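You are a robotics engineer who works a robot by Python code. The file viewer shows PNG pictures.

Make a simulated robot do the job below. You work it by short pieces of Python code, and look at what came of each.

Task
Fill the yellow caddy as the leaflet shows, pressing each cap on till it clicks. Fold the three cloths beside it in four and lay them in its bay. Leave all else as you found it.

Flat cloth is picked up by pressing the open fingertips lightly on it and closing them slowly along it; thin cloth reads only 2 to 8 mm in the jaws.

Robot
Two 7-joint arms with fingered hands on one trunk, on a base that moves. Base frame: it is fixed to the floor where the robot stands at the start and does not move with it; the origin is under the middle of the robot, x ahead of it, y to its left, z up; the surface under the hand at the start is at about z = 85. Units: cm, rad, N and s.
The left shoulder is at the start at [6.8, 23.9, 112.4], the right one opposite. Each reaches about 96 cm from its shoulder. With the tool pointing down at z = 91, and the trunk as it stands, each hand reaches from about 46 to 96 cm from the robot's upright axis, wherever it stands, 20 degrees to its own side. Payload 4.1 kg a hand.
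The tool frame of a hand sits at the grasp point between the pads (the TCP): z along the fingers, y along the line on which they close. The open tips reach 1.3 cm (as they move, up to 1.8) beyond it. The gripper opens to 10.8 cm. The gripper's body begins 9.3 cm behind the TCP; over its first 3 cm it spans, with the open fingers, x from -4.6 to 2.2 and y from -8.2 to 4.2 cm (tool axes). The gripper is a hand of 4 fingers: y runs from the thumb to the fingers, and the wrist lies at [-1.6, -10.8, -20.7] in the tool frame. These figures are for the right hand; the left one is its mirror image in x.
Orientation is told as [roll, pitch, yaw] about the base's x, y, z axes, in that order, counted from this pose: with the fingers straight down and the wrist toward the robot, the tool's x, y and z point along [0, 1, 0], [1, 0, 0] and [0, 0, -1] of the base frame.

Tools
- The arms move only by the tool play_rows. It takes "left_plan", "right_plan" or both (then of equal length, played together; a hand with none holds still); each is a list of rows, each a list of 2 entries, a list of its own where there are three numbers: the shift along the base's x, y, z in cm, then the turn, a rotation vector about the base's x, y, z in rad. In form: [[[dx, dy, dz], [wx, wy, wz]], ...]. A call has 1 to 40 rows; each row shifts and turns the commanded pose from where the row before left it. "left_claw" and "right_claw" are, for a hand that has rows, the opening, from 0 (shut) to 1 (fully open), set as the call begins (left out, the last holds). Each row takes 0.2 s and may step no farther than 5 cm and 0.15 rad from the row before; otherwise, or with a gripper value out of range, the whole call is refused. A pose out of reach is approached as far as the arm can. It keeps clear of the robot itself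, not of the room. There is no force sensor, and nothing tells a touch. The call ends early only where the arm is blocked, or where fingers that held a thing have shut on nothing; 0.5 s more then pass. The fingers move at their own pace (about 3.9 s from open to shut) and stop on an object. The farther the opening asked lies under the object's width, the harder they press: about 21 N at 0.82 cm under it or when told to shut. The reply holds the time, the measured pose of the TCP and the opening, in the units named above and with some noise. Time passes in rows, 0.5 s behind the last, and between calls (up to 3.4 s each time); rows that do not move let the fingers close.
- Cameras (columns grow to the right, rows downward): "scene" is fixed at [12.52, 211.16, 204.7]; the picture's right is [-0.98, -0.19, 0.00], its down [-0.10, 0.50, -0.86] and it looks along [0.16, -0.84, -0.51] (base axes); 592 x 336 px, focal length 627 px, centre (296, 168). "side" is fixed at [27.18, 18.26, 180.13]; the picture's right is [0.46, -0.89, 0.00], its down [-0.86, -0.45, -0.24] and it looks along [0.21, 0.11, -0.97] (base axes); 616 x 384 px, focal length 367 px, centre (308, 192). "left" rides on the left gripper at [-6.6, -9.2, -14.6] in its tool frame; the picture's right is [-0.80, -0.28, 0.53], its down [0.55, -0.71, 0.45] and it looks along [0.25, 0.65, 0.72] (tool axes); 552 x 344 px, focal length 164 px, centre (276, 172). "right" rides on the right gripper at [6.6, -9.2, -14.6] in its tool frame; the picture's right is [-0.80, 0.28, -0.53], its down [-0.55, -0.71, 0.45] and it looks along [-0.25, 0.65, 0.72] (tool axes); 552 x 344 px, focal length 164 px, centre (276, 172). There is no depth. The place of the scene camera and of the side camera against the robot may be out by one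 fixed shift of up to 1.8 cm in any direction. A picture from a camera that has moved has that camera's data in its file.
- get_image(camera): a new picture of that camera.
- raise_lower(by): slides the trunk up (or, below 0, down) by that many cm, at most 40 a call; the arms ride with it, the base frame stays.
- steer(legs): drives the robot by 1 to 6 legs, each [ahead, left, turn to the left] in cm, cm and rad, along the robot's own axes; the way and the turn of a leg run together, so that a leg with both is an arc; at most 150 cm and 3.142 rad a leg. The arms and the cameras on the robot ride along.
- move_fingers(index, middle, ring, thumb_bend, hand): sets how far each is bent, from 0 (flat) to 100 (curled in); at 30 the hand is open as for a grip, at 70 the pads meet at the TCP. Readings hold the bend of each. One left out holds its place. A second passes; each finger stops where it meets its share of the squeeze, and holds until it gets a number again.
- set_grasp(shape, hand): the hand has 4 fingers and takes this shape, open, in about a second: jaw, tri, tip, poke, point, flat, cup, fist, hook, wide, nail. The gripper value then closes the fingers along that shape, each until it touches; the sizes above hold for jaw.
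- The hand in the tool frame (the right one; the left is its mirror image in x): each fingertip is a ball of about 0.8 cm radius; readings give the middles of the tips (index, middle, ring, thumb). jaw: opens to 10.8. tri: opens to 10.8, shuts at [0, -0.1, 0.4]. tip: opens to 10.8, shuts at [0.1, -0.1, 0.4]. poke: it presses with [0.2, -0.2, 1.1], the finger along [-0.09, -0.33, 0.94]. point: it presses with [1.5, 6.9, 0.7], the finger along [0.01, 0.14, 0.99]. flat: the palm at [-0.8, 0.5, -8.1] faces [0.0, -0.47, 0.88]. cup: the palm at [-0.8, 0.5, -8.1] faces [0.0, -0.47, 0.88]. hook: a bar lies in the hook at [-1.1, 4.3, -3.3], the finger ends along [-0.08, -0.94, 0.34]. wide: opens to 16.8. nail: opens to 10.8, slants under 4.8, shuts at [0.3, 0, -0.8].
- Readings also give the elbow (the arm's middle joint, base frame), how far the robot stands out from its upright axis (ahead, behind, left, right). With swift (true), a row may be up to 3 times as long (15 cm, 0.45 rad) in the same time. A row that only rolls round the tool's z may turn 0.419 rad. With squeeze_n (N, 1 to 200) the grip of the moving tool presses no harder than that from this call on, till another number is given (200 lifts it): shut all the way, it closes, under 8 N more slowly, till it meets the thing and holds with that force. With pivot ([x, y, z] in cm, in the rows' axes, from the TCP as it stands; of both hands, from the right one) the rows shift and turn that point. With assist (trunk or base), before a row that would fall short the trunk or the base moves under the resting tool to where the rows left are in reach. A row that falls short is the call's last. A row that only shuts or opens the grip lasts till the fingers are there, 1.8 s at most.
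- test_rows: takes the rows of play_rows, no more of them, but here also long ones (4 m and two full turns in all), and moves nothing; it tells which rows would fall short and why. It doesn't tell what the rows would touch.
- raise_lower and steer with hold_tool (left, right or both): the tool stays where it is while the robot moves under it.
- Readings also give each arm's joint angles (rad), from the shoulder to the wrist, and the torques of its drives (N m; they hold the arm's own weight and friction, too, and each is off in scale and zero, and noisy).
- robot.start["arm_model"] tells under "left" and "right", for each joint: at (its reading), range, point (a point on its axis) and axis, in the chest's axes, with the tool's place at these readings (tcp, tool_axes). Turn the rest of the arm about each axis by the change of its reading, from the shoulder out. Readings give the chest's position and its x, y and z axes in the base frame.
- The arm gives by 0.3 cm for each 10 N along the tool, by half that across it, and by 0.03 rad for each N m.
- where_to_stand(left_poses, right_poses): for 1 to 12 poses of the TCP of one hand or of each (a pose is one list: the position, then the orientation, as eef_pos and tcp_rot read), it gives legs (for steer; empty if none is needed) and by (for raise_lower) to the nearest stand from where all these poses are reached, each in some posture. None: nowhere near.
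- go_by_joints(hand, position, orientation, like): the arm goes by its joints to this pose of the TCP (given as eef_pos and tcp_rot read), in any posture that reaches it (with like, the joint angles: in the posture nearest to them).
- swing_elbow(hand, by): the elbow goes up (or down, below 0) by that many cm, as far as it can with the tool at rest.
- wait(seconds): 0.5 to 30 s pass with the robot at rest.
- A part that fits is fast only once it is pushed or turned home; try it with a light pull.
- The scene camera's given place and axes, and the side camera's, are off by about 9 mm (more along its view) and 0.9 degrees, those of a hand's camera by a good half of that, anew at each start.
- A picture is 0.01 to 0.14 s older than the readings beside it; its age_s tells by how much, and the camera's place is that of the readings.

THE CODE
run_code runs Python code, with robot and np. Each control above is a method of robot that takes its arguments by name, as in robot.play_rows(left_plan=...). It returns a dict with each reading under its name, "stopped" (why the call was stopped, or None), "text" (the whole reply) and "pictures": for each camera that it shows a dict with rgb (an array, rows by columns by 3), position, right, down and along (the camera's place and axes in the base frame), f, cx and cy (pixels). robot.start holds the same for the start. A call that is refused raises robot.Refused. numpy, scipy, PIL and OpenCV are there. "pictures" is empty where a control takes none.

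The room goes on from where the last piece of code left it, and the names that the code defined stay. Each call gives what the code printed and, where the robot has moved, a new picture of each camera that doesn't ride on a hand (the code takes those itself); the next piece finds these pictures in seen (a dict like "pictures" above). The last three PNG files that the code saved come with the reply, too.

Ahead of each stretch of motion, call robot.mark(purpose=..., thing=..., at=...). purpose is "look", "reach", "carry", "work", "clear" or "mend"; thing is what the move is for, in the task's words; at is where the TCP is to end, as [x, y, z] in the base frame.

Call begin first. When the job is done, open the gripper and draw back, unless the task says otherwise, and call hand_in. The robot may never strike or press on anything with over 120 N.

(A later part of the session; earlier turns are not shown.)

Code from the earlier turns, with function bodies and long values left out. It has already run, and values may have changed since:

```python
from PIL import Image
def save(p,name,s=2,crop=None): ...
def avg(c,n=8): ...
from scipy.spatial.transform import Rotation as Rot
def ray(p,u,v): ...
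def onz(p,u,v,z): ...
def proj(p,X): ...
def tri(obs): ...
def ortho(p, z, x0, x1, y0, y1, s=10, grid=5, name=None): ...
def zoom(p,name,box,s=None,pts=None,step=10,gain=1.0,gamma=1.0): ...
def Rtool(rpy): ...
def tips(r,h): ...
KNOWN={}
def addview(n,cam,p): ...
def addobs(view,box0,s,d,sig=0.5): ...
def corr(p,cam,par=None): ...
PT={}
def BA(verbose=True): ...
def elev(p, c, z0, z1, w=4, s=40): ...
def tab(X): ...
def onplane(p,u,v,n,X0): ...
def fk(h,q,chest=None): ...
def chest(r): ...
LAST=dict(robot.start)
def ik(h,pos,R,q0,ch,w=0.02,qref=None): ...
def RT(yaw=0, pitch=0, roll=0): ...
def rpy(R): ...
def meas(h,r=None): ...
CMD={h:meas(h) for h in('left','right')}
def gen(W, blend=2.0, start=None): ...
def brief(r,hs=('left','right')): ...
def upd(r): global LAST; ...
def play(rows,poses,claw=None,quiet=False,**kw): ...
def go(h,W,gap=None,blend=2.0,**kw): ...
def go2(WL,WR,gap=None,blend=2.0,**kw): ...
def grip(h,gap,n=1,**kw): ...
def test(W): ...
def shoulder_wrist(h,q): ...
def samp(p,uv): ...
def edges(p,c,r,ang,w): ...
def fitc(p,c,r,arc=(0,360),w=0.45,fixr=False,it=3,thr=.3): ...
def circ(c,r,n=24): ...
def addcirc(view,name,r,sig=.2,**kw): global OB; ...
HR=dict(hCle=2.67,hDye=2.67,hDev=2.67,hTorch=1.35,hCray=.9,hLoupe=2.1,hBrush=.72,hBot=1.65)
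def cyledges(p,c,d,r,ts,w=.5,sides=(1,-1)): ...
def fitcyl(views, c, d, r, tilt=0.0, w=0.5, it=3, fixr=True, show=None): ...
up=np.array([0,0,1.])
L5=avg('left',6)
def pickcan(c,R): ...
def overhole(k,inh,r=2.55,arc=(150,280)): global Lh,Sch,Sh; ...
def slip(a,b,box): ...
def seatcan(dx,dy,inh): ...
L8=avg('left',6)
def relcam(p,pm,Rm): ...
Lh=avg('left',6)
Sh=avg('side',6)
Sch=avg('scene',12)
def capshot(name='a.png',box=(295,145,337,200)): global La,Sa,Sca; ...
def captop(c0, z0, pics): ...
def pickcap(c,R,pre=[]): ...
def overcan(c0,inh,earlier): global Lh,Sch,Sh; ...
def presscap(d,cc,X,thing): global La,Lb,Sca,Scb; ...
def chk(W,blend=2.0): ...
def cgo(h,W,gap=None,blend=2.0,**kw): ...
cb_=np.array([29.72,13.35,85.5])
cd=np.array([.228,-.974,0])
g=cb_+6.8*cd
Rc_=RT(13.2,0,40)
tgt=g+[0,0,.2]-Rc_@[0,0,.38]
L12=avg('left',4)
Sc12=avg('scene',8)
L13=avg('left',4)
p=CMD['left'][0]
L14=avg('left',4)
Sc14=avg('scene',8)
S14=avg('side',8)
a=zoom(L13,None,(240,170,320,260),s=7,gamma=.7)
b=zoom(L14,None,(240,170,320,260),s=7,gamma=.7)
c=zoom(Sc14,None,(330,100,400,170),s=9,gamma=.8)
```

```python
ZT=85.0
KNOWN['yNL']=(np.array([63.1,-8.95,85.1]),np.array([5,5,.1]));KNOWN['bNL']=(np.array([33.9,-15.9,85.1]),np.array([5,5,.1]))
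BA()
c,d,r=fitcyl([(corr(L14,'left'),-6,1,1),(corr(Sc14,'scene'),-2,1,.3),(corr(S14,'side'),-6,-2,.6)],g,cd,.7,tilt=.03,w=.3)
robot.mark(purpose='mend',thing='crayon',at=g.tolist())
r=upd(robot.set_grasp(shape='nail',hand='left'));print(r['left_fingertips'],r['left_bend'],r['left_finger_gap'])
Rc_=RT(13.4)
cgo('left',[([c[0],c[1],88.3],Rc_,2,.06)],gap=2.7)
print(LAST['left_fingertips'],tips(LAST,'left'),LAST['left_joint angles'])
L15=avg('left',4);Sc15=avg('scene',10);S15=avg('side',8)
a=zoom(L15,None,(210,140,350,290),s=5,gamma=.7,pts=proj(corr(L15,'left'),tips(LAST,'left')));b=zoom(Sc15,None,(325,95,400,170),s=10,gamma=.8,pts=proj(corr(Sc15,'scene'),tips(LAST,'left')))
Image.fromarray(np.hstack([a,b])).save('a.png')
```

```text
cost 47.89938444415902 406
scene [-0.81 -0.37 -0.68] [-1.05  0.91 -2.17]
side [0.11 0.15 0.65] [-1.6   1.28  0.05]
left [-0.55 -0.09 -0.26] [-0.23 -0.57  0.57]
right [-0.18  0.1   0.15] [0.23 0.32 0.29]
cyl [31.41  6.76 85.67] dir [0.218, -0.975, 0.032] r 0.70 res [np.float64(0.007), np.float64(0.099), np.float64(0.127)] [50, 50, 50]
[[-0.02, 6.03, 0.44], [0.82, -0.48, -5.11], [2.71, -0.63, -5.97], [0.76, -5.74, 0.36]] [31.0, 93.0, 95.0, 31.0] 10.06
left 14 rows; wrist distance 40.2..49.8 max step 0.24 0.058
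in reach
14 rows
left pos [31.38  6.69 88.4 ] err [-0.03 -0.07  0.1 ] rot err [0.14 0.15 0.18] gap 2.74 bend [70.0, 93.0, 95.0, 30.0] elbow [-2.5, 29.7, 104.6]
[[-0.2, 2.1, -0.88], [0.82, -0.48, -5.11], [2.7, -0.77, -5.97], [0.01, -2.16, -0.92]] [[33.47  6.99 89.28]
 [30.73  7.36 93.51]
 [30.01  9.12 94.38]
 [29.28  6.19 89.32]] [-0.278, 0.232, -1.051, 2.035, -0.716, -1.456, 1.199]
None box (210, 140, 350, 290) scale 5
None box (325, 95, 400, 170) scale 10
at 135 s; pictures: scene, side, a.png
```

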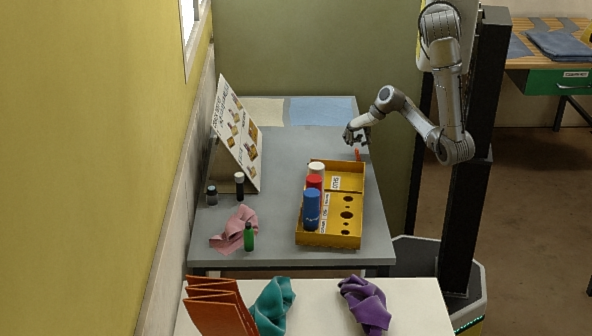

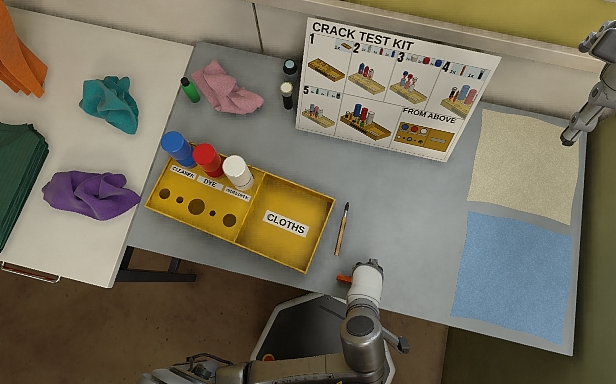

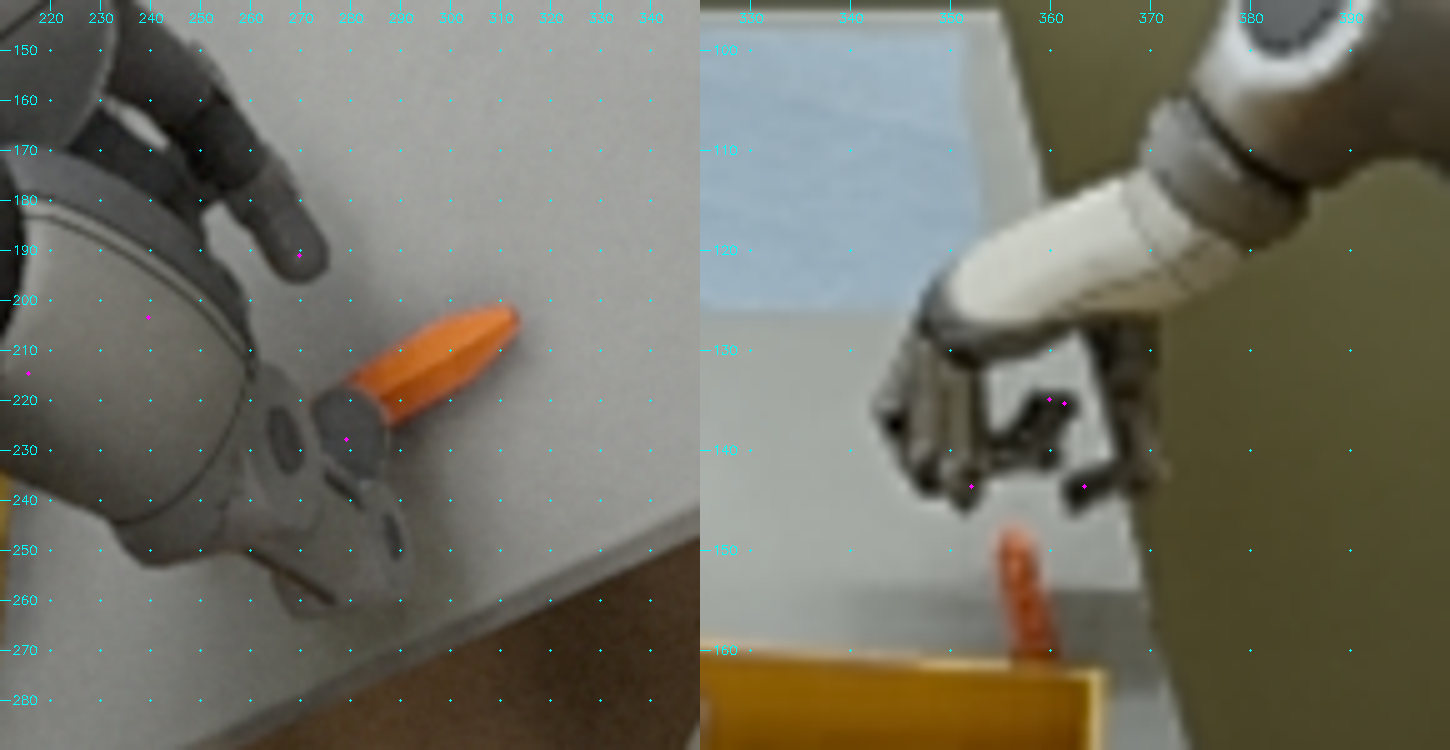

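```python
c,d,r=fitcyl([(corr(L15,'left'),-1,1.3,1),(corr(L14,'left'),-6,1,.6),(corr(Sc14,'scene'),-2,1,.3),(corr(S14,'side'),-6,-2,.6)],c,d,.7,tilt=.01,w=.3)
a=ortho(corr(L15,'left'),85.68,28,35,2,15,60,1);b=ortho(corr(S14,'side'),85.68,28,35,2,15,60,1)
Image.fromarray(np.hstack([a,b])).save('a.png')
gp=c+d*0.15
tgt=np.array([gp[0],gp[1],84.95])-Rc_@[-.1,-.03,0]
go('left',[(tgt+[0,0,.7],Rc_,.9),(tgt,Rc_,.35)])
print(LAST['left_fingertips'],tips(LAST,'left'),LAST['left_joint torques'])
```

```text
cyl [31.4   6.76 85.7 ] dir [0.216, -0.976, 0.036] r 0.70 res [np.float64(0.027), np.float64(0.009), np.float64(0.108), np.float64(0.081)] [49, 50, 50, 50]
7 rows
left pos [31.38  6.72 85.1 ] err [-0.06  0.    0.15] rot err [0.17 0.04 0.12] gap 2.74 bend [70.0, 93.0, 95.0, 30.0] elbow [-2.6, 30.0, 104.7]
[[-0.2, 2.1, -0.88], [0.82, -0.48, -5.11], [2.7, -0.77, -5.97], [0.01, -2.16, -0.92]] [[33.47  7.01 85.98]
 [30.73  7.39 90.21]
 [30.    9.15 91.08]
 [29.28  6.22 86.02]] [1.22, -3.07, -1.11, 7.1, -1.11, -0.08, -0.01]
at 137 s; pictures: scene, side, a.png
```

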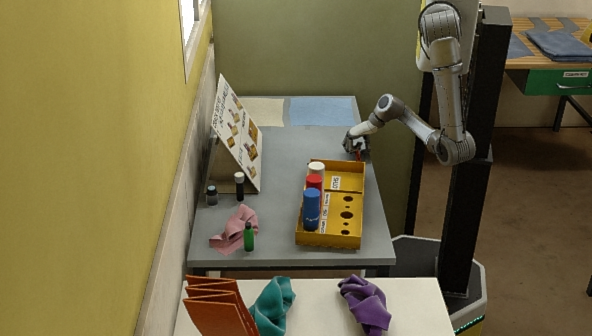

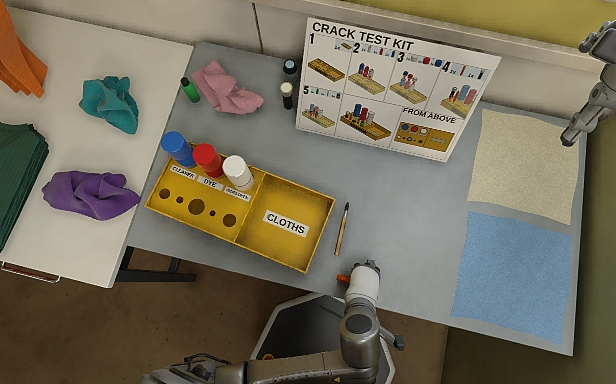

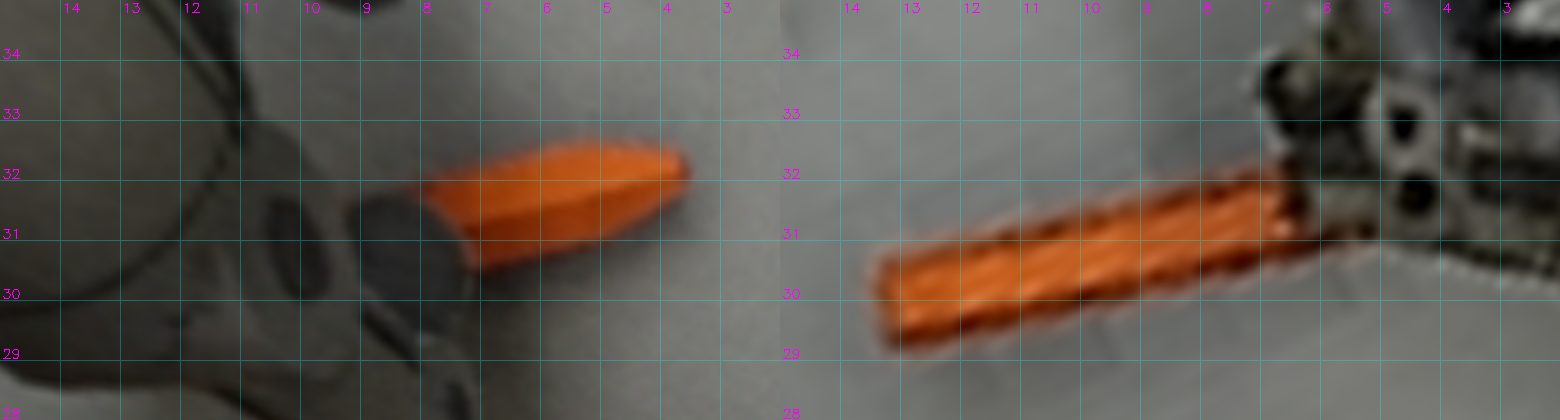

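```python
go('left',[(CMD['left'][0]-[0,0,.15],None,.3)],blend=.5)
print(LAST['left_joint torques'])
grip('left',0,1,squeeze_n=5)
print(LAST['left_fingertips'],LAST['left_joint torques'])
L16=avg('left',4)
robot.mark(purpose='carry',thing='crayon',at=[28.9,57.4,94])
p=CMD['left'][0]
go('left',[(p+[0,0,3.2],None,.8)],blend=1)
print(LAST['left_fingertips'])
L17=avg('left',4);Sc17=avg('scene',10);S17=avg('side',8)
a=zoom(L16,None,(240,170,320,260),s=7,gamma=.7);b=zoom(L17,None,(240,170,320,260),s=7,gamma=.7);c_=zoom(Sc17,None,(330,100,400,170),s=9,gamma=.8)
Image.fromarray(np.hstack([a,b,c_])).save('a.png')
```

```text
1 rows
left pos [31.39  6.7  85.08] err [-0.05 -0.02  0.28] rot err [ 0.25 -0.06  0.18] gap 2.74 bend [70.0, 93.0, 95.0, 30.0] elbow [-2.6, 30.0, 104.7]
[-0.79, -2.71, -1.18, 5.59, -0.4, 0.38, 0.14]
1 rows
left pos [31.47  6.68 85.05] err [ 0.03 -0.04  0.25] rot err [ 0.16 -0.2   0.18] gap 1.33 bend [72.0, 97.0, 98.0, 30.0] elbow [-2.6, 30.0, 104.6]
[[-0.25, 1.52, -0.78], [0.85, -0.47, -5.7], [2.68, -0.7, -6.49], [-0.03, -1.27, -0.87]] [-0.71, -2.87, -1.35, 6.53, -0.58, 0.16, 0.16]
5 rows
left pos [31.38  6.69 88.07] err [-0.06 -0.03  0.07] rot err [ 0.14 -0.08  0.18] gap 1.11 bend [72.0, 100.0, 100.0, 29.0] elbow [-2.6, 29.7, 104.6]
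[[-0.27, 1.51, -0.79], [0.92, -0.29, -6.16], [2.68, -0.59, -6.93], [-0.07, -1.32, -0.77]]
None box (240, 170, 320, 260) scale 7
None box (240, 170, 320, 260) scale 7
None box (330, 100, 400, 170) scale 9
at 140 s; pictures: scene, side, a.png
```

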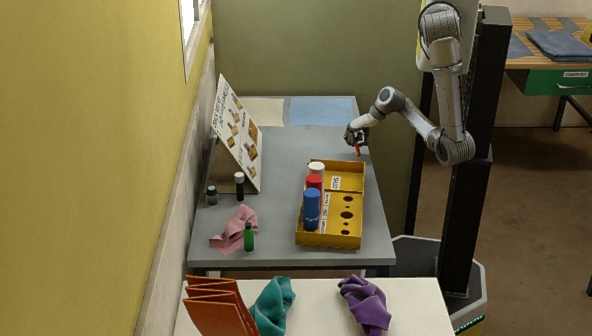

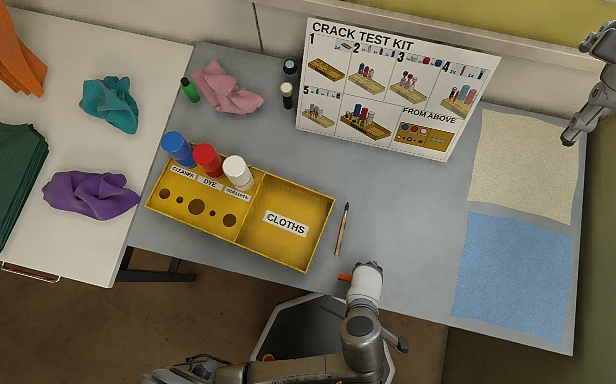

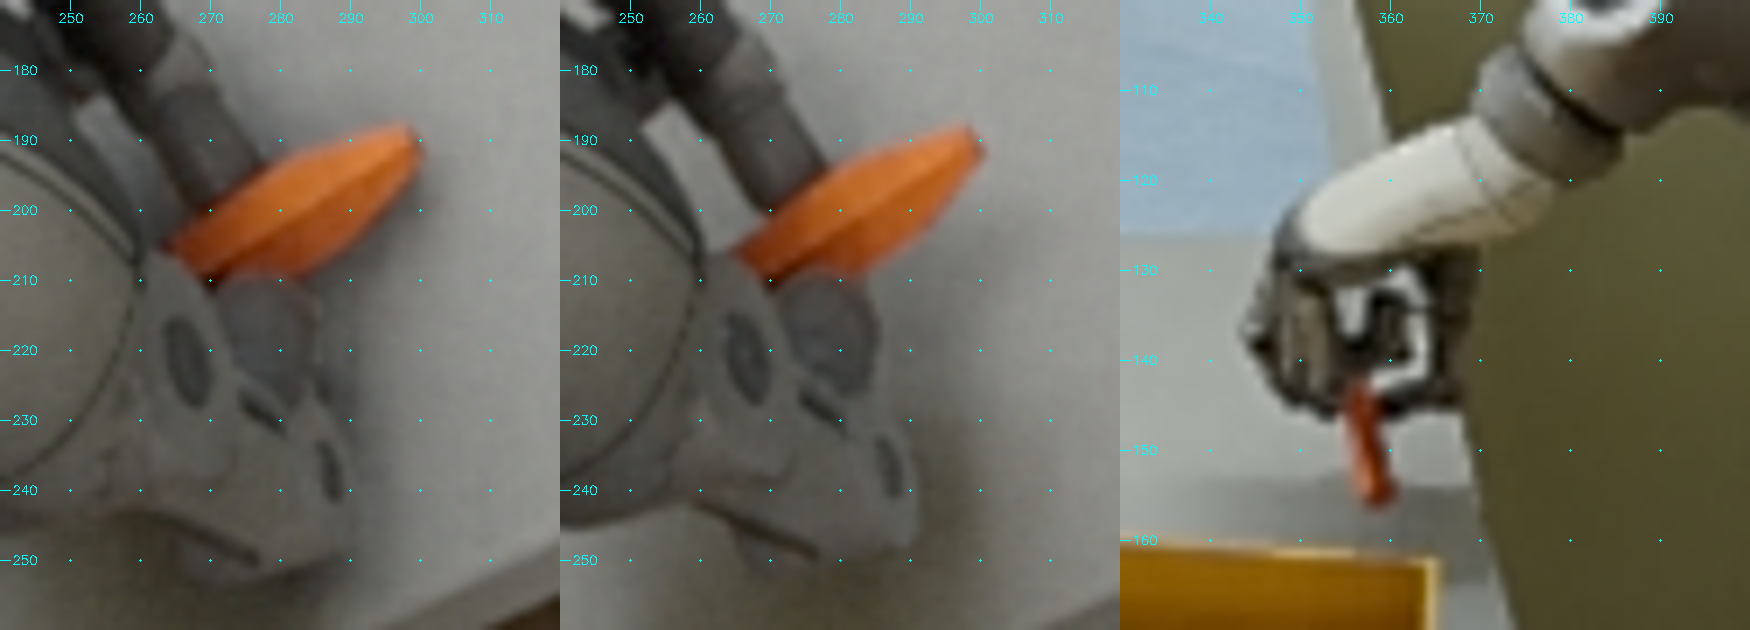

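```python
pm,Rm=meas('left')
c,d,r=fitcyl([(corr(L17,'left'),-.5,1.3,1),(corr(Sc17,'scene'),-6,-1,.5),(corr(S17,'side'),-6.2,-3.8,.7)],pm+Rm@[0,.08,-.7],-Rm[:,0],.7,tilt=.04,w=.3)
ci=Rm.T@(c-pm);di=Rm.T@d;print('in tool',ci,di)
butt_t=ci-6.85*di;print('butt in tool',butt_t)
from scipy.spatial.transform import Rotation
def upright(R,di):
    v=R@di;ax=np.cross(v,up);return Rot.from_rotvec(ax/np.linalg.norm(ax)*np.arccos(v@up)).as_matrix()@R
Rf=upright(RT(78,0,-90),di)
h=PT['hCray'];print(h);tgt=np.array([h[0],h[1],90.0])-Rf@butt_t;print(tgt)
W=[([35,8,92.5],RT(14,0,-5),2.5),([40,18,96],RT(20,0,-38),3.5),([33,33,99],RT(42,0,-75),3.5),([29,47,99.5],RT(68,0,-90),3.5),(tgt+[0,0,2.3],Rf,3),(tgt,Rf,1)]
cgo('left',W,blend=3)
print(LAST['left_fingertips'],LAST['left_joint angles'])
def stickshot(h,ci,di,bt,t0,t1,r):
    global Lh,Sh,Sch
    Lh=avg('left',6);Sh=avg('side',12);Sch=avg('scene',16)
    pm,Rm=meas('left');b=pm+Rm@bt;d=Rm@di;print('butt by reckoning',b,d)
    pts=np.vstack([circ(h,r+.15,16),circ(b,r,6)]+[b+d*t for t in(2,4,6,8,10)])
    u,v=np.round(proj(corr(Sh,'side'),b+3*d)).astype(int);u2,v2=np.round(proj(corr(Sch,'scene'),b+4*d)).astype(int)
    a=zoom(Lh,None,(170,160,330,300),s=5,gamma=.7,pts=proj(corr(Lh,'left'),pts));b1=zoom(Sh,None,(u-25,v-25,u+25,v+25),s=14,gamma=.8,pts=proj(corr(Sh,'side'),pts),step=5);b2=zoom(Sch,None,(u2-15,v2-25,u2+15,v2+25),s=14,gamma=.8,pts=proj(corr(Sch,'scene'),pts),step=5)
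    Image.fromarray(np.hstack([a,b1,b2])).save('a.png');return b,d
b,d=stickshot(h,ci,di,butt_t,0,5,.7)
```

```text
cyl [31.78  6.78 88.6 ] dir [0.247, -0.969, 0.003] r 0.70 res [np.float64(0.031), np.float64(0.066), np.float64(0.148)] [49, 47, 50]
in tool [ 0.    0.41 -0.53] [-1.    0.01 -0.  ]
butt in tool [ 6.85  0.32 -0.5 ]
[28.87 57.38 88.95]
[29.31 56.87 96.84]
left 27 rows; wrist distance 34.8..54.6 max step 3.26 0.117
in reach
27 rows
left pos [29.29 56.83 96.88] err [-0.02 -0.04  0.04] rot err [-0.18 -0.01  0.21] gap 1.15 bend [72.0, 100.0, 100.0, 29.0] elbow [-16.3, 30.8, 111.1]
[[-0.32, 1.4, -0.83], [0.92, -0.29, -6.16], [2.68, -0.59, -6.93], [-0.04, -1.29, -0.93]] [-0.689, 0.216, 0.251, 1.735, 0.415, 0.417, 1.567]
butt by reckoning [28.85 57.32 90.04] [-0.  0.  1.]
None box (170, 160, 330, 300) scale 5
None box (np.int64(149), np.int64(171), np.int64(199), np.int64(221)) scale 14
None box (np.int64(332), np.int64(186), np.int64(362), np.int64(236)) scale 14
at 147 s; pictures: scene, side, a.png
```

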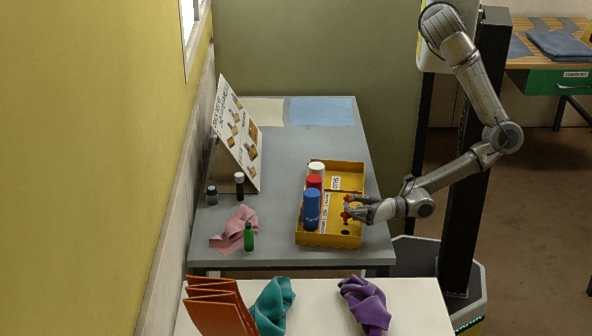

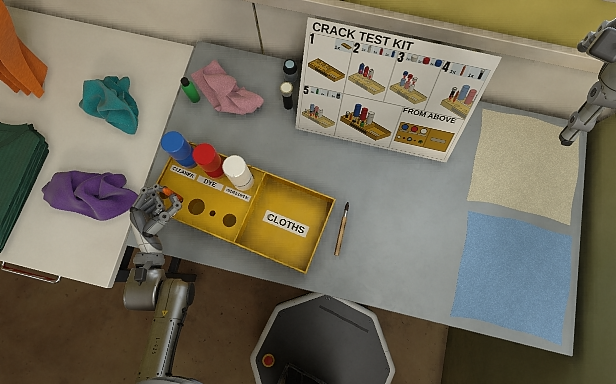

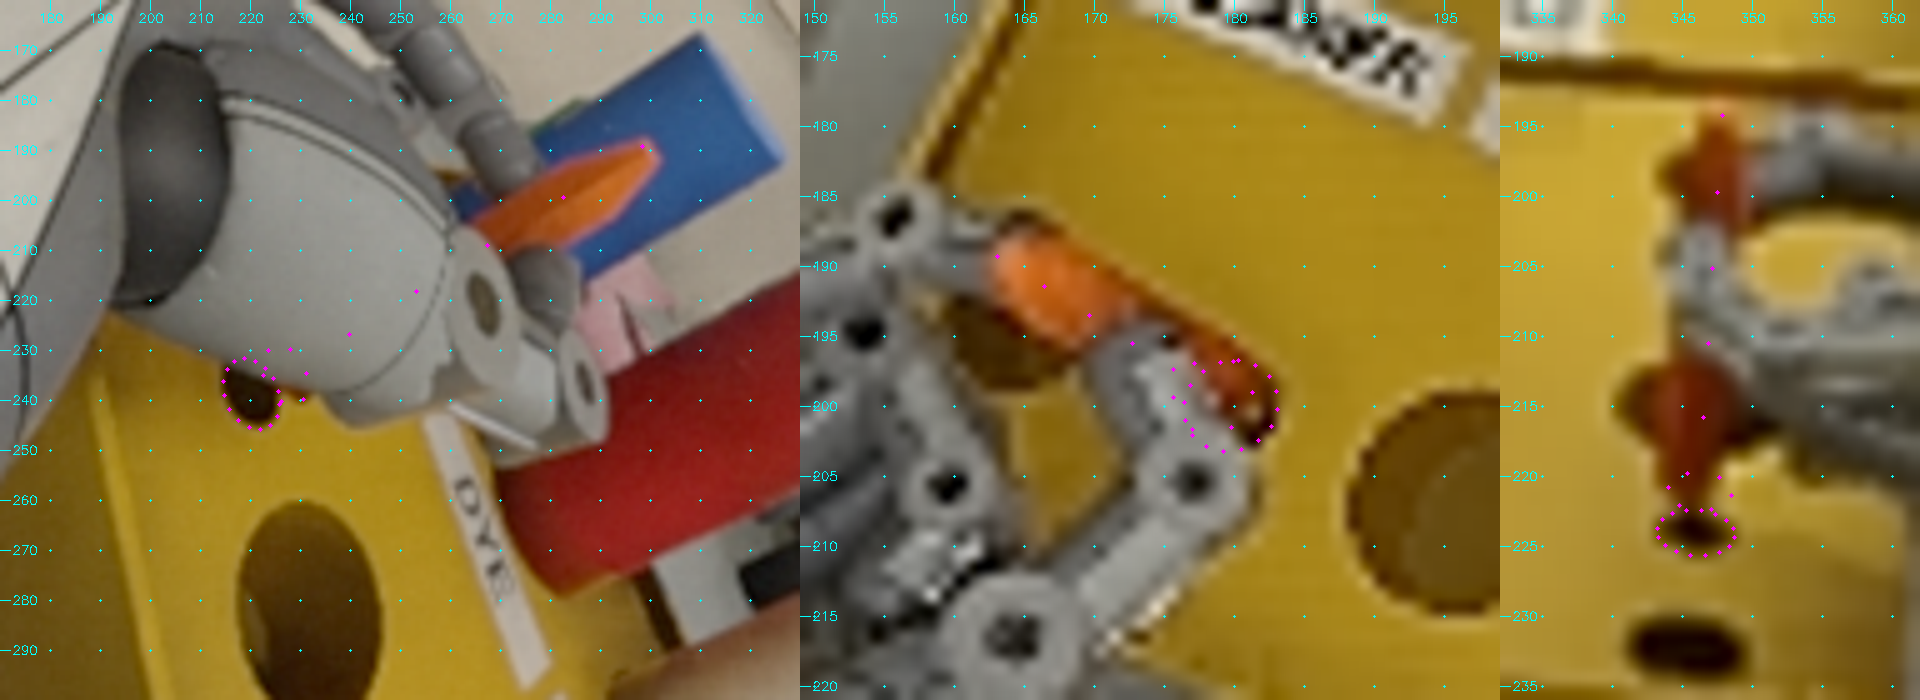

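```python
q=corr(Lh,'left');qs=corr(Sh,'side');qc=corr(Sch,'scene')
print('hole',h)
print('left',fitc(q,h,.886,arc=(100,330),w=.25,fixr=True)[:4],fitc(q,PT['hLoupe'],2.08,w=.25)[:4],PT['hLoupe'])
print('side',fitc(corr(S17,'side'),h,.886,w=.3)[:4])
print('scene',fitc(corr(Sc17,'scene'),h,.84,w=.5)[:4])
for nm,v in [('left',(q,6.8,8.1,1)),('scene',(qc,0.0,.8,1)),('side+',(qs,.3,7,1,(1,))),('side-',(qs,.3,7,1,(-1,)))]:
    E=cyledges(v[0],b,d,.72,np.linspace(v[1],v[2],25),.35,*v[4:5]);o=v[0]['position']
    n=np.cross(E-o,d);n/=np.linalg.norm(n,axis=1)[:,None];s_=n@(b-o)
    print(nm,'normal',n.mean(0),'signed edge distances',np.round(s_[::3],2))
pts=np.vstack([circ(h,.886,24),circ(b,.78,24)])
a=zoom(Lh,None,(205,220,245,255),s=20,gamma=.7,step=5);b1=zoom(Lh,None,(205,220,245,255),s=20,gamma=.7,pts=proj(q,pts),step=5)
Image.fromarray(np.hstack([a,b1])).save('a.png')
```

```text
hole [28.87 57.38 88.95]
left (array([28.9 , 57.47, 88.95]), 0.886, np.float64(0.010541287470468619), 52) (array([29.25, 52.74, 88.95]), np.float64(2.1083811033311104), np.float64(0.010479362487308075), 60) [29.26 52.68 88.95]
side (array([28.87, 57.38, 88.95]), np.float64(0.8788255263489957), np.float64(0.023345745466275658), 60)
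scene (array([28.9 , 57.36, 88.95]), np.float64(0.8389458391205533), np.float64(0.0406482489229395), 60)
left normal [ 0.35 -0.94  0.  ] signed edge distances [-0.45 -0.5  -0.56 -0.74 -0.81 -0.91 -0.93 -0.92 -0.93  0.6   0.6   0.59  0.59  0.76  0.58  0.61  0.59]
scene normal [-0.99 -0.1   0.  ] signed edge distances [-0.44 -0.45 -0.46 -0.47 -0.48 -0.48 -0.49 -0.49 -0.5   0.95  0.97  0.98  0.98  0.98  0.98  0.98  0.98]
side+ normal [ 0.99 -0.11  0.  ] signed edge distances [-0.95 -0.99 -0.43 -0.9  -0.88 -0.89 -0.9  -0.9  -0.9 ]
side- normal [ 1.   -0.07  0.  ] signed edge distances [0.43 0.83 0.67 0.46 0.94 1.02 0.85 0.64 0.67]
None box (205, 220, 245, 255) scale 20
None box (205, 220, 245, 255) scale 20
at 147 s; pictures: a.png
```

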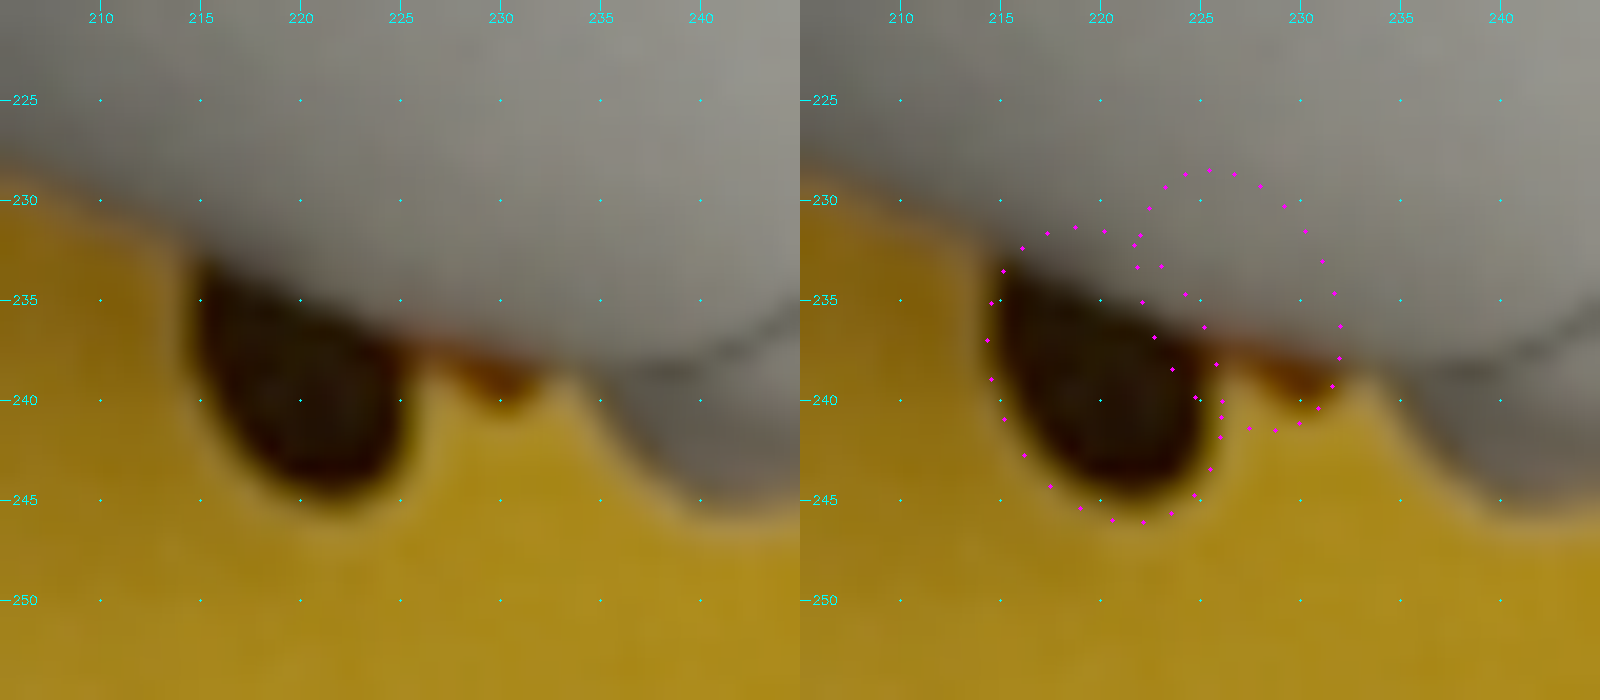

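```python
for z in (89.9,90.04,90.2):
    v=onz(q,230.3,240.8,z);print(z,v,v[:2]-.78*np.array([.31,-.95]))
# butt height from the scene picture: brightness down the crayon's middle
cc_=np.array([29.1,57.3,0]);zs=np.arange(88.4,91.6,.2)
print(np.round(samp(qc,proj(qc,np.array([[29.1,58.0,z] for z in zs])))[:,0]),zs)
```

```text
89.9 [29.29 56.65 89.9 ] [29.05 57.39]
90.04 [29.12 56.6  90.04] [28.88 57.34]
90.2 [28.93 56.54 90.2 ] [28.69 57.28]
[149. 140. 116.  77.  41.  23.  27.  50.  68.  72.  71.  71.  72.  74.  75.  74.] [88.4 88.6 88.8 89.  89.2 89.4 89.6 89.8 90.  90.2 90.4 90.6 90.8 91.  91.2 91.4]
at 147 s; pictures: none, as the robot has not moved
```

```python
p=CMD['left'][0];dd=np.array([-.18,.1,0])
go('left',[(p+dd-[0,0,.35],None,.4),(p+dd-[0,0,1.7],None,.4)])
print(LAST['left_fingertips'],LAST['left_joint torques'])
Lprev=Lh
b,d=stickshot(h,ci,di,butt_t,0,5,.7)
slip(Lprev,Lh,(270,186,302,208))
```

```text
7 rows
left pos [29.06 56.93 95.18] err [-0.07 -0.04  0.04] rot err [-0.18 -0.01  0.21] gap 1.15 bend [72.0, 100.0, 100.0, 29.0] elbow [-15.8, 31.3, 110.8]
[[-0.32, 1.4, -0.83], [0.92, -0.29, -6.16], [2.68, -0.59, -6.93], [-0.04, -1.29, -0.93]] [-5.22, 8.24, 3.82, 6.9, -0.89, 1.29, 0.0]
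butt by reckoning [28.62 57.42 88.34] [-0.  0.  1.]
None box (170, 160, 330, 300) scale 5
None box (np.int64(151), np.int64(174), np.int64(201), np.int64(224)) scale 14
None box (np.int64(332), np.int64(190), np.int64(362), np.int64(240)) scale 14
in-hand shift [ 0.3 -0.2] match 0.89
at 149 s; pictures: scene, side, a.png
```

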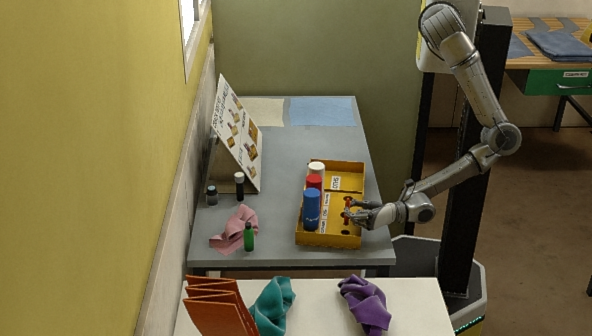

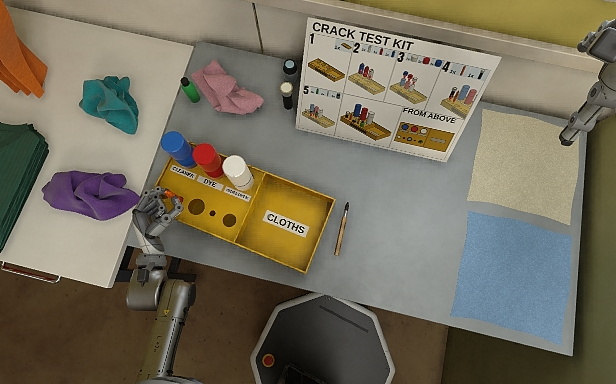

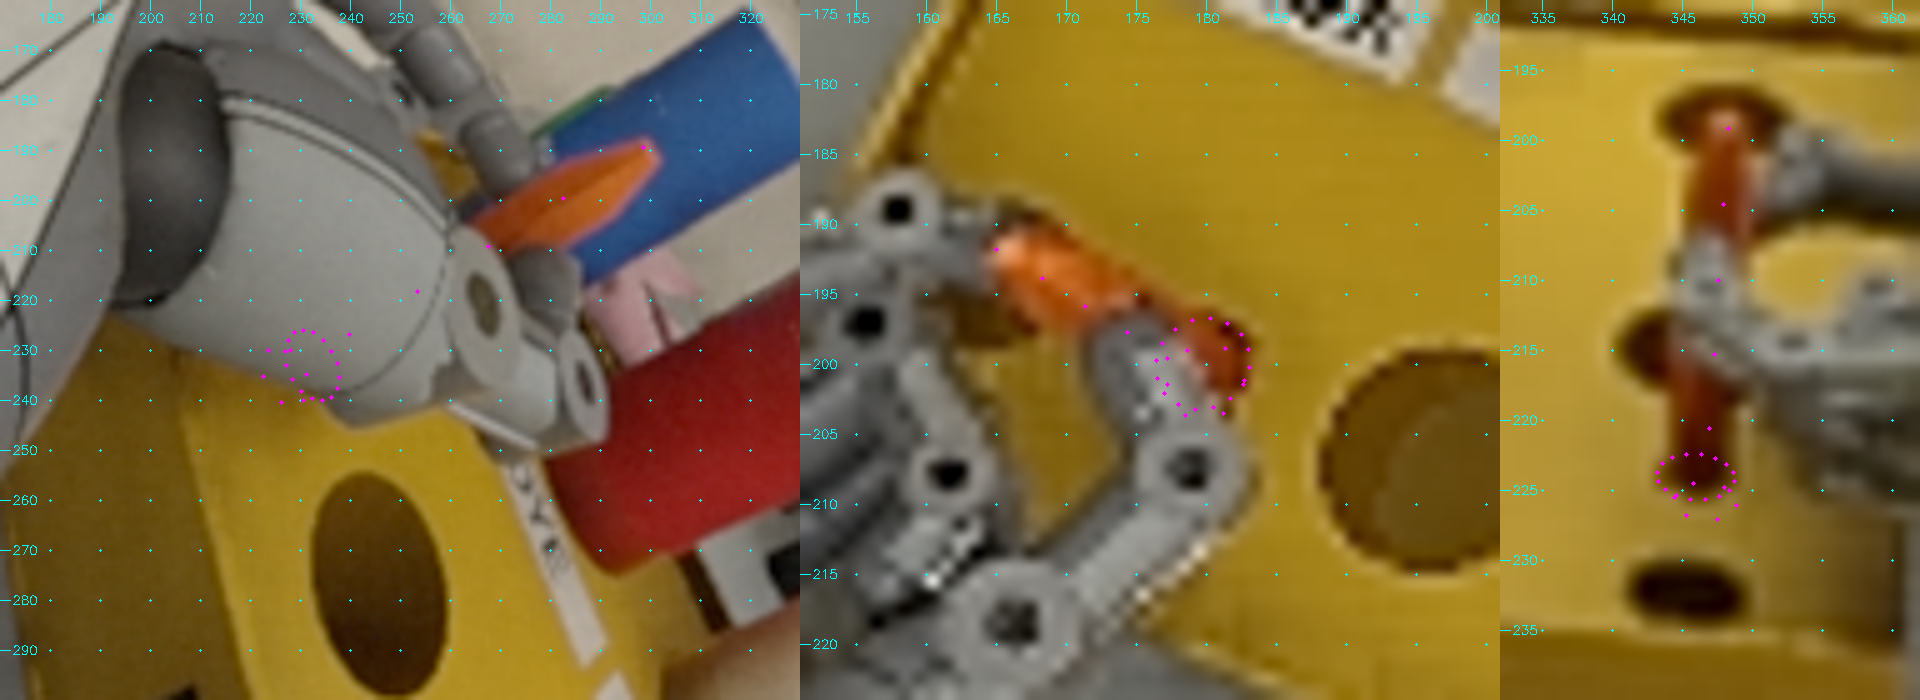

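```python
p=CMD['left'][0]
go('left',[(p+[.05,0,-1.25],None,.6)])
robot.mark(purpose='clear',thing='crayon',at=(p+[-3,0,4]).tolist())
p=CMD['left'][0]
go('left',[(p,None,1,.1,3),(p+[-2.5,.5,1.5],None,1.5),(p+[-3,.5,6],None,2.5)],gap=3.5)
Sh=avg('side',6);Sch=avg('scene',10);Lh=avg('left',4)
pts=[[h[0],h[1],z] for z in (85.4,89,95.4)]
a=zoom(Lh,None,(160,150,360,310),s=4,gamma=.7,pts=proj(corr(Lh,'left'),pts));b2=zoom(Sch,None,(325,180,375,244),s=10,gamma=.8,pts=proj(corr(Sch,'scene'),pts),step=5)
Image.fromarray(np.hstack([a,b2])).save('a.png')
print(PT['torch'],PT['loupe'],PT['lBL'],PT['lTL'],PT['bot'])
```

```text
5 rows
left pos [29.11 56.93 94.04] err [-0.07 -0.04  0.15] rot err [ 0.05 -0.06  0.21] gap 1.15 bend [72.0, 100.0, 100.0, 29.0] elbow [-15.3, 31.6, 110.5]
9 rows
left pos [26.14 57.41 99.96] err [-0.04 -0.06  0.07] rot err [-0.2   0.17  0.27] gap 3.44 bend [64.0, 93.0, 95.0, 28.0] elbow [-19.4, 30.8, 113.6]
None box (160, 150, 360, 310) scale 4
None box (325, 180, 375, 244) scale 10
[66.1  46.03 95.13] [74.73 49.72 91.02] [60.67 40.9  85.38] [ 75.37  44.4  111.55] [56.38 70.76 94.49]
at 153 s; pictures: scene, side, a.png
```

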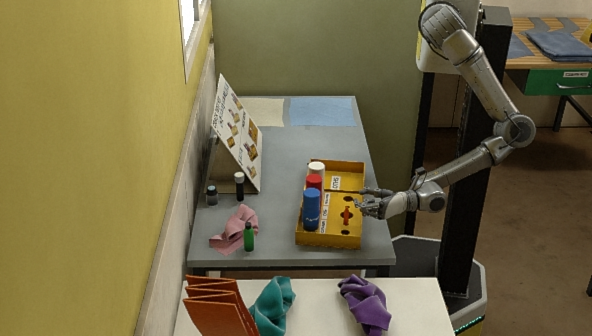

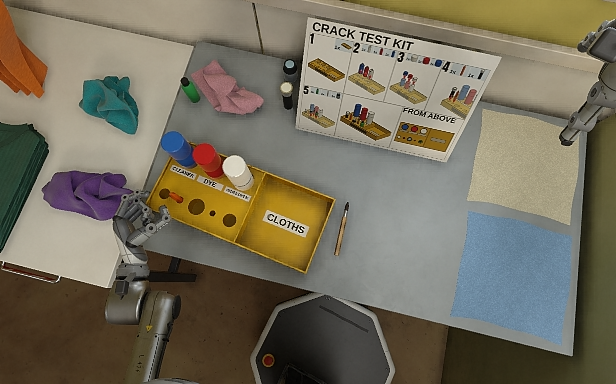

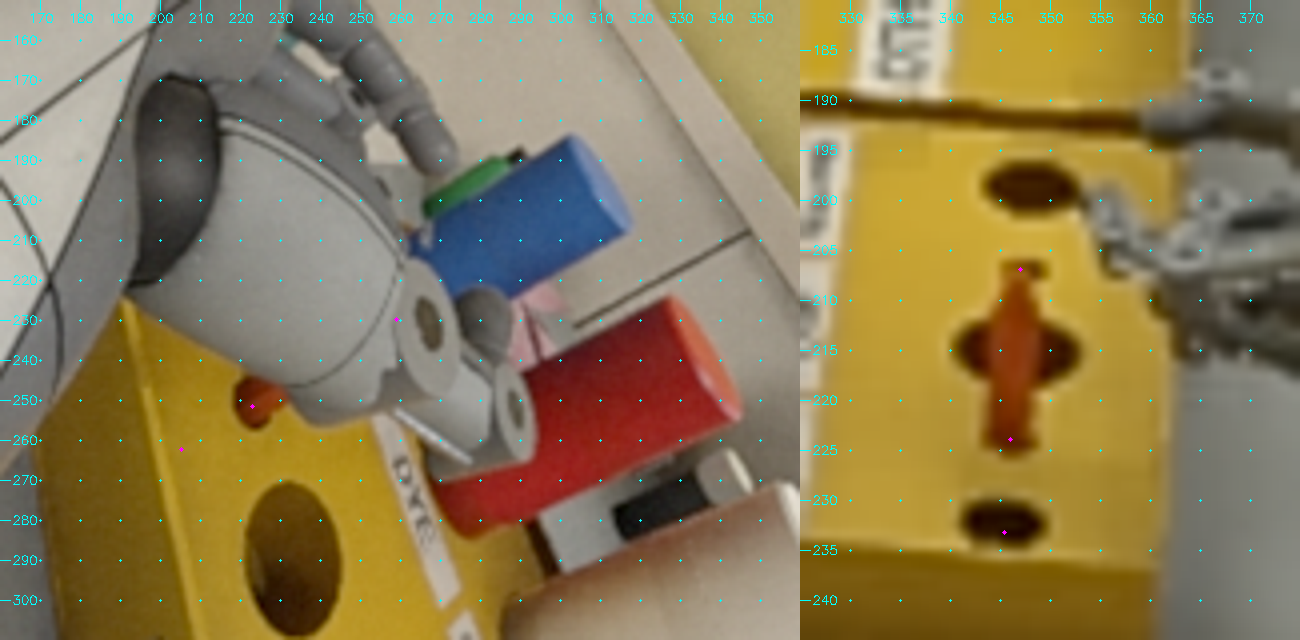

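```python
c=PT['torch'];R=RT(30)
robot.mark(purpose='reach',thing='torch',at=[c[0],c[1],94.4])
r=upd(robot.set_grasp(shape='tri',hand='left'))
tgt=np.array([c[0],c[1],99])-R@[.1,0,0]
cgo('left',[([30,59,107],RT(58,0,-58),3.5,.14),([46,57,107.5],RT(36,0,-14),4.5,.14),([62,48,104.5],R,4.5,.14),(tgt,R,2.5)],gap=5.6,blend=3)
print(LAST['left_fingertips'],LAST['left_joint angles'])
L18=avg('left',6);q=corr(L18,'left')
addview('left18','left',L18)
e1=addcirc('left18','torch',1.6,sig=.3,w=.2);e2=addcirc('left18','loupe',1.22,sig=.3,w=.3)
zoom(L18,'a.png',(180,60,480,300),s=4,gamma=.7,step=20,pts=np.vstack([e1,e2]));
```

```text
left 21 rows; wrist distance 42.7..57.2 max step 4.44 0.138
in reach
21 rows
left pos [66.07 45.95 98.98] err [-0.08  0.01 -0.02] rot err [ 0.09 -0.15  0.08] gap 5.59 bend [49.0, 49.0, 95.0, 49.0] elbow [23.8, 54.0, 123.8]
[[-0.93, 3.53, 0.42], [0.99, 3.54, 0.39], [2.68, -0.75, -6.0], [0.23, -3.6, 0.3]] [0.473, 1.018, -0.773, 1.676, 0.429, -1.159, 1.333]
left18 torch [66.08 45.9  95.13] d [-0.01 -0.13] r 1.309 res 0.009 n 60
left18 loupe [74.69 49.62 91.02] d [-0.04 -0.1 ] r 1.243 res 0.018 n 60
a.png box (180, 60, 480, 300) scale 4
at 159 s; pictures: scene, side, a.png
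```

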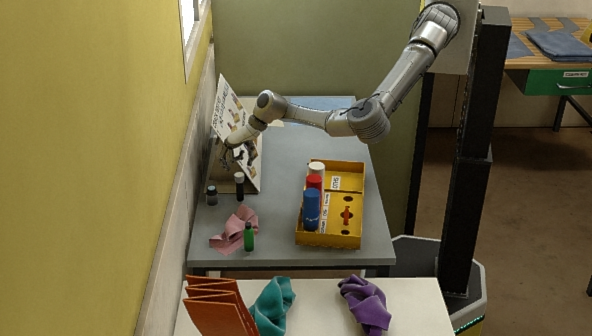

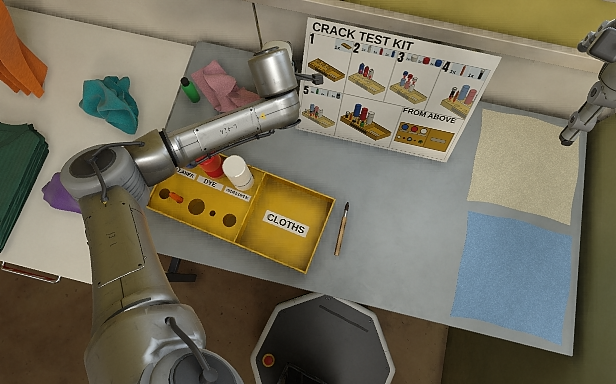

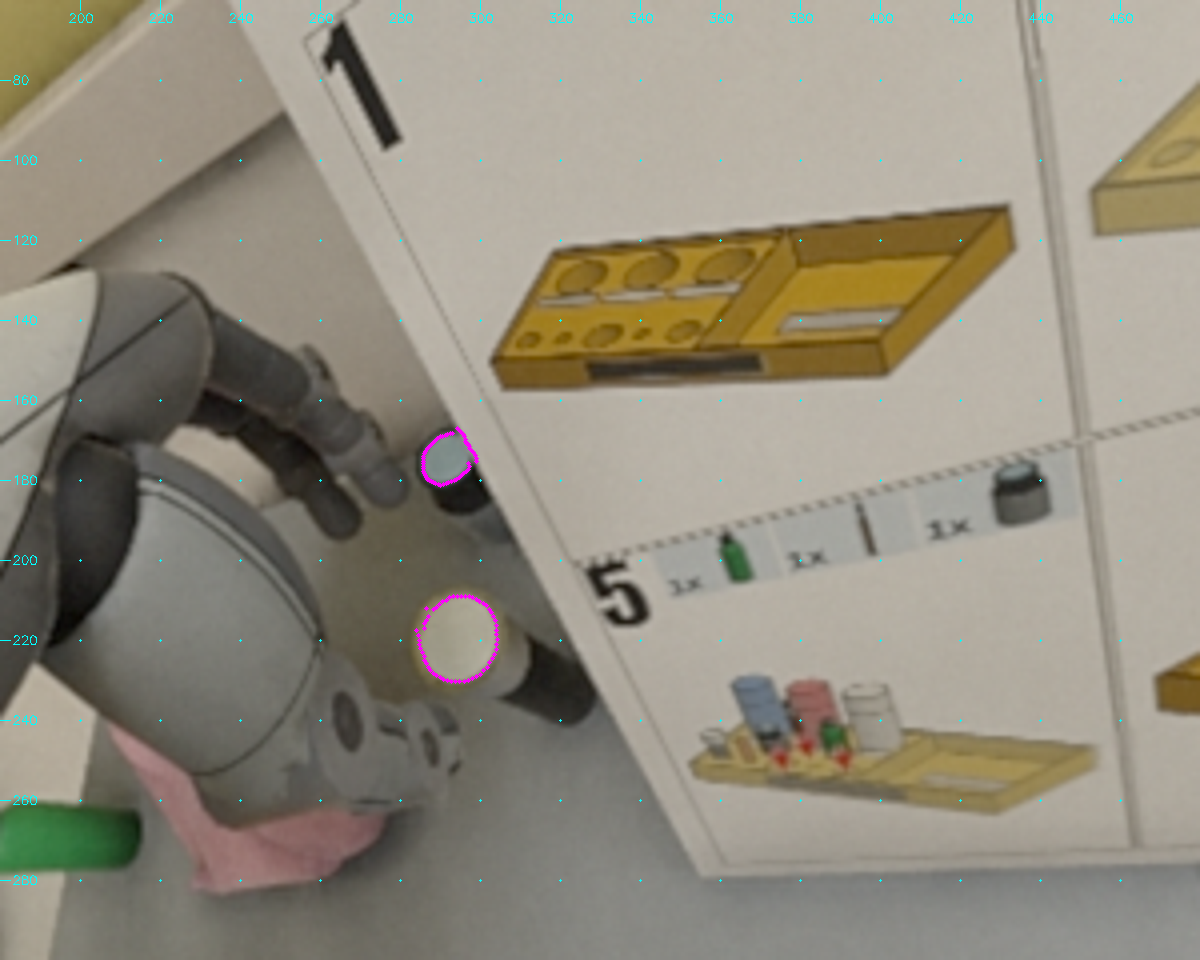

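```python
ct,_,rt=fitcyl([(q,-4,1,1),(corr(L8,'left'),-4,1,1),(corr(L5,'left'),-4,1,.5)],[66.05,45.95,90],up,1.15,fixr=False,w=.3)
c=np.array([(66.08+ct[0])/2,(45.93+ct[1])/2])
tgt=np.array([c[0],c[1],94.35])-R@[.08,-.08,0]
go('left',[(tgt+[0,0,2],R,1.5),(tgt,R,1.2)])
grip('left',0,2,squeeze_n=8);print(LAST['left_fingertips'])
pm,Rm=meas('left');inh=Rm.T@(np.array([c[0],c[1],85.0])-pm);print(inh)
R2=RT(22);h=PT['hTorch'];tgt=np.array([h[0],h[1],90.2])-R2@inh
robot.mark(purpose='carry',thing='torch',at=(tgt-[0,0,4.7]).tolist())
p=CMD['left'][0]
cgo('left',[(p+[-.3,.5,3],None,2),([59,54,103],None,3.5),([47,69,103.5],None,4.5),([33,70,102.5],R2,4),(tgt+[0,1,2.3],R2,3),(tgt,R2,1.2)],blend=2.5)
print(LAST['left_fingertips'])
def overhole2(k,inh,r,t=(.5,5),arc=(120,300),tilt=.04,box=(240,160,360,280)):
    global Lh,Sh,Sch
    Lh=avg('left',6);Sh=avg('side',8);Sch=avg('scene',10)
    pm,Rm=meas('left');foot=pm+Rm@inh;print('foot by reckoning',foot,'hole',PT[k])
    q=corr(Lh,'left');qc=corr(Sch,'scene');qs=corr(Sh,'side')
    c,d,_=fitcyl([(q,t[0],t[1],1),(qc,t[0],t[1],.4)],foot,up,r,tilt=tilt,w=.35)
    hc=fitc(q,PT[k],HR[k],arc=arc,w=.25,fixr=True);print('hole seen',hc[:4])
    pts=np.vstack([circ(c,r,20),circ(c+t[1]*d,r,20),circ(hc[0],HR[k],20)])
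    u,v=np.round(proj(qs,c+3*d)).astype(int);u2,v2=np.round(proj(qc,c+4*d)).astype(int)
    a=zoom(Lh,None,box,s=6,gamma=.7,pts=proj(q,pts));b1=zoom(Sh,None,(u-20,v-30,u+20,v+30),s=12,gamma=.8,pts=proj(qs,pts),step=5);b2=zoom(Sch,None,(u2-20,v2-30,u2+20,v2+30),s=12,gamma=.8,pts=proj(qc,pts),step=5)
    Image.fromarray(np.hstack([a,b1,b2])).save('a.png');print('correction',hc[0]-c);return c,d,hc[0]
c,d,hc=overhole2('hTorch',inh,rt)
```

```text
cyl [66.13 46.01 90.  ] dir [-0.0, -0.0, 1.0] r 1.24 res [np.float64(0.028), np.float64(0.025), np.float64(0.038)] [50, 50, 50]
6 rows
left pos [66.13 45.86 94.33] err [-0.09 -0.08 -0.02] rot err [ 0.09 -0.15  0.08] gap 5.59 bend [49.0, 49.0, 95.0, 49.0] elbow [23.7, 52.5, 121.3]
2 rows
left pos [66.15 45.94 94.32] err [-0.07 -0.   -0.03] rot err [ 0.09 -0.15  0.08] gap 2.37 bend [63.0, 62.0, 100.0, 59.0] elbow [23.7, 52.5, 121.3]
[[-1.01, 1.69, 0.38], [0.9, 1.79, 0.45], [2.69, -0.58, -6.69], [0.09, -2.27, 0.34]]
[ 0.05 -0.05  9.32]
left 21 rows; wrist distance 43.1..59.0 max step 4.29 0.038
in reach
21 rows
left pos [28.49 61.59 99.55] err [-0.08 -0.01  0.03] rot err [ 0.3  -0.13  0.29] gap 2.22 bend [63.0, 62.0, 100.0, 59.0] elbow [-9.3, 59.2, 140.9]
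[[-0.99, 1.66, 0.53], [0.9, 1.79, 0.45], [2.75, -0.59, -7.09], [0.09, -2.27, 0.34]]
foot by reckoning [28.45 61.66 90.23] hole [28.51 61.63 88.95]
cyl [28.4  61.68 90.23] dir [0.016, 0.013, 1.0] r 1.24 res [np.float64(0.011), np.float64(0.049)] [50, 48]
hole seen (array([28.5 , 61.5 , 88.95]), 1.35, np.float64(0.011700340168159018), 58)
None box (240, 160, 360, 280) scale 6
None box (np.int64(138), np.int64(160), np.int64(178), np.int64(220)) scale 12
None box (np.int64(326), np.int64(188), np.int64(366), np.int64(248)) scale 12
correction [ 0.11 -0.19 -1.28]
at 167 s; pictures: scene, side, a.png
```

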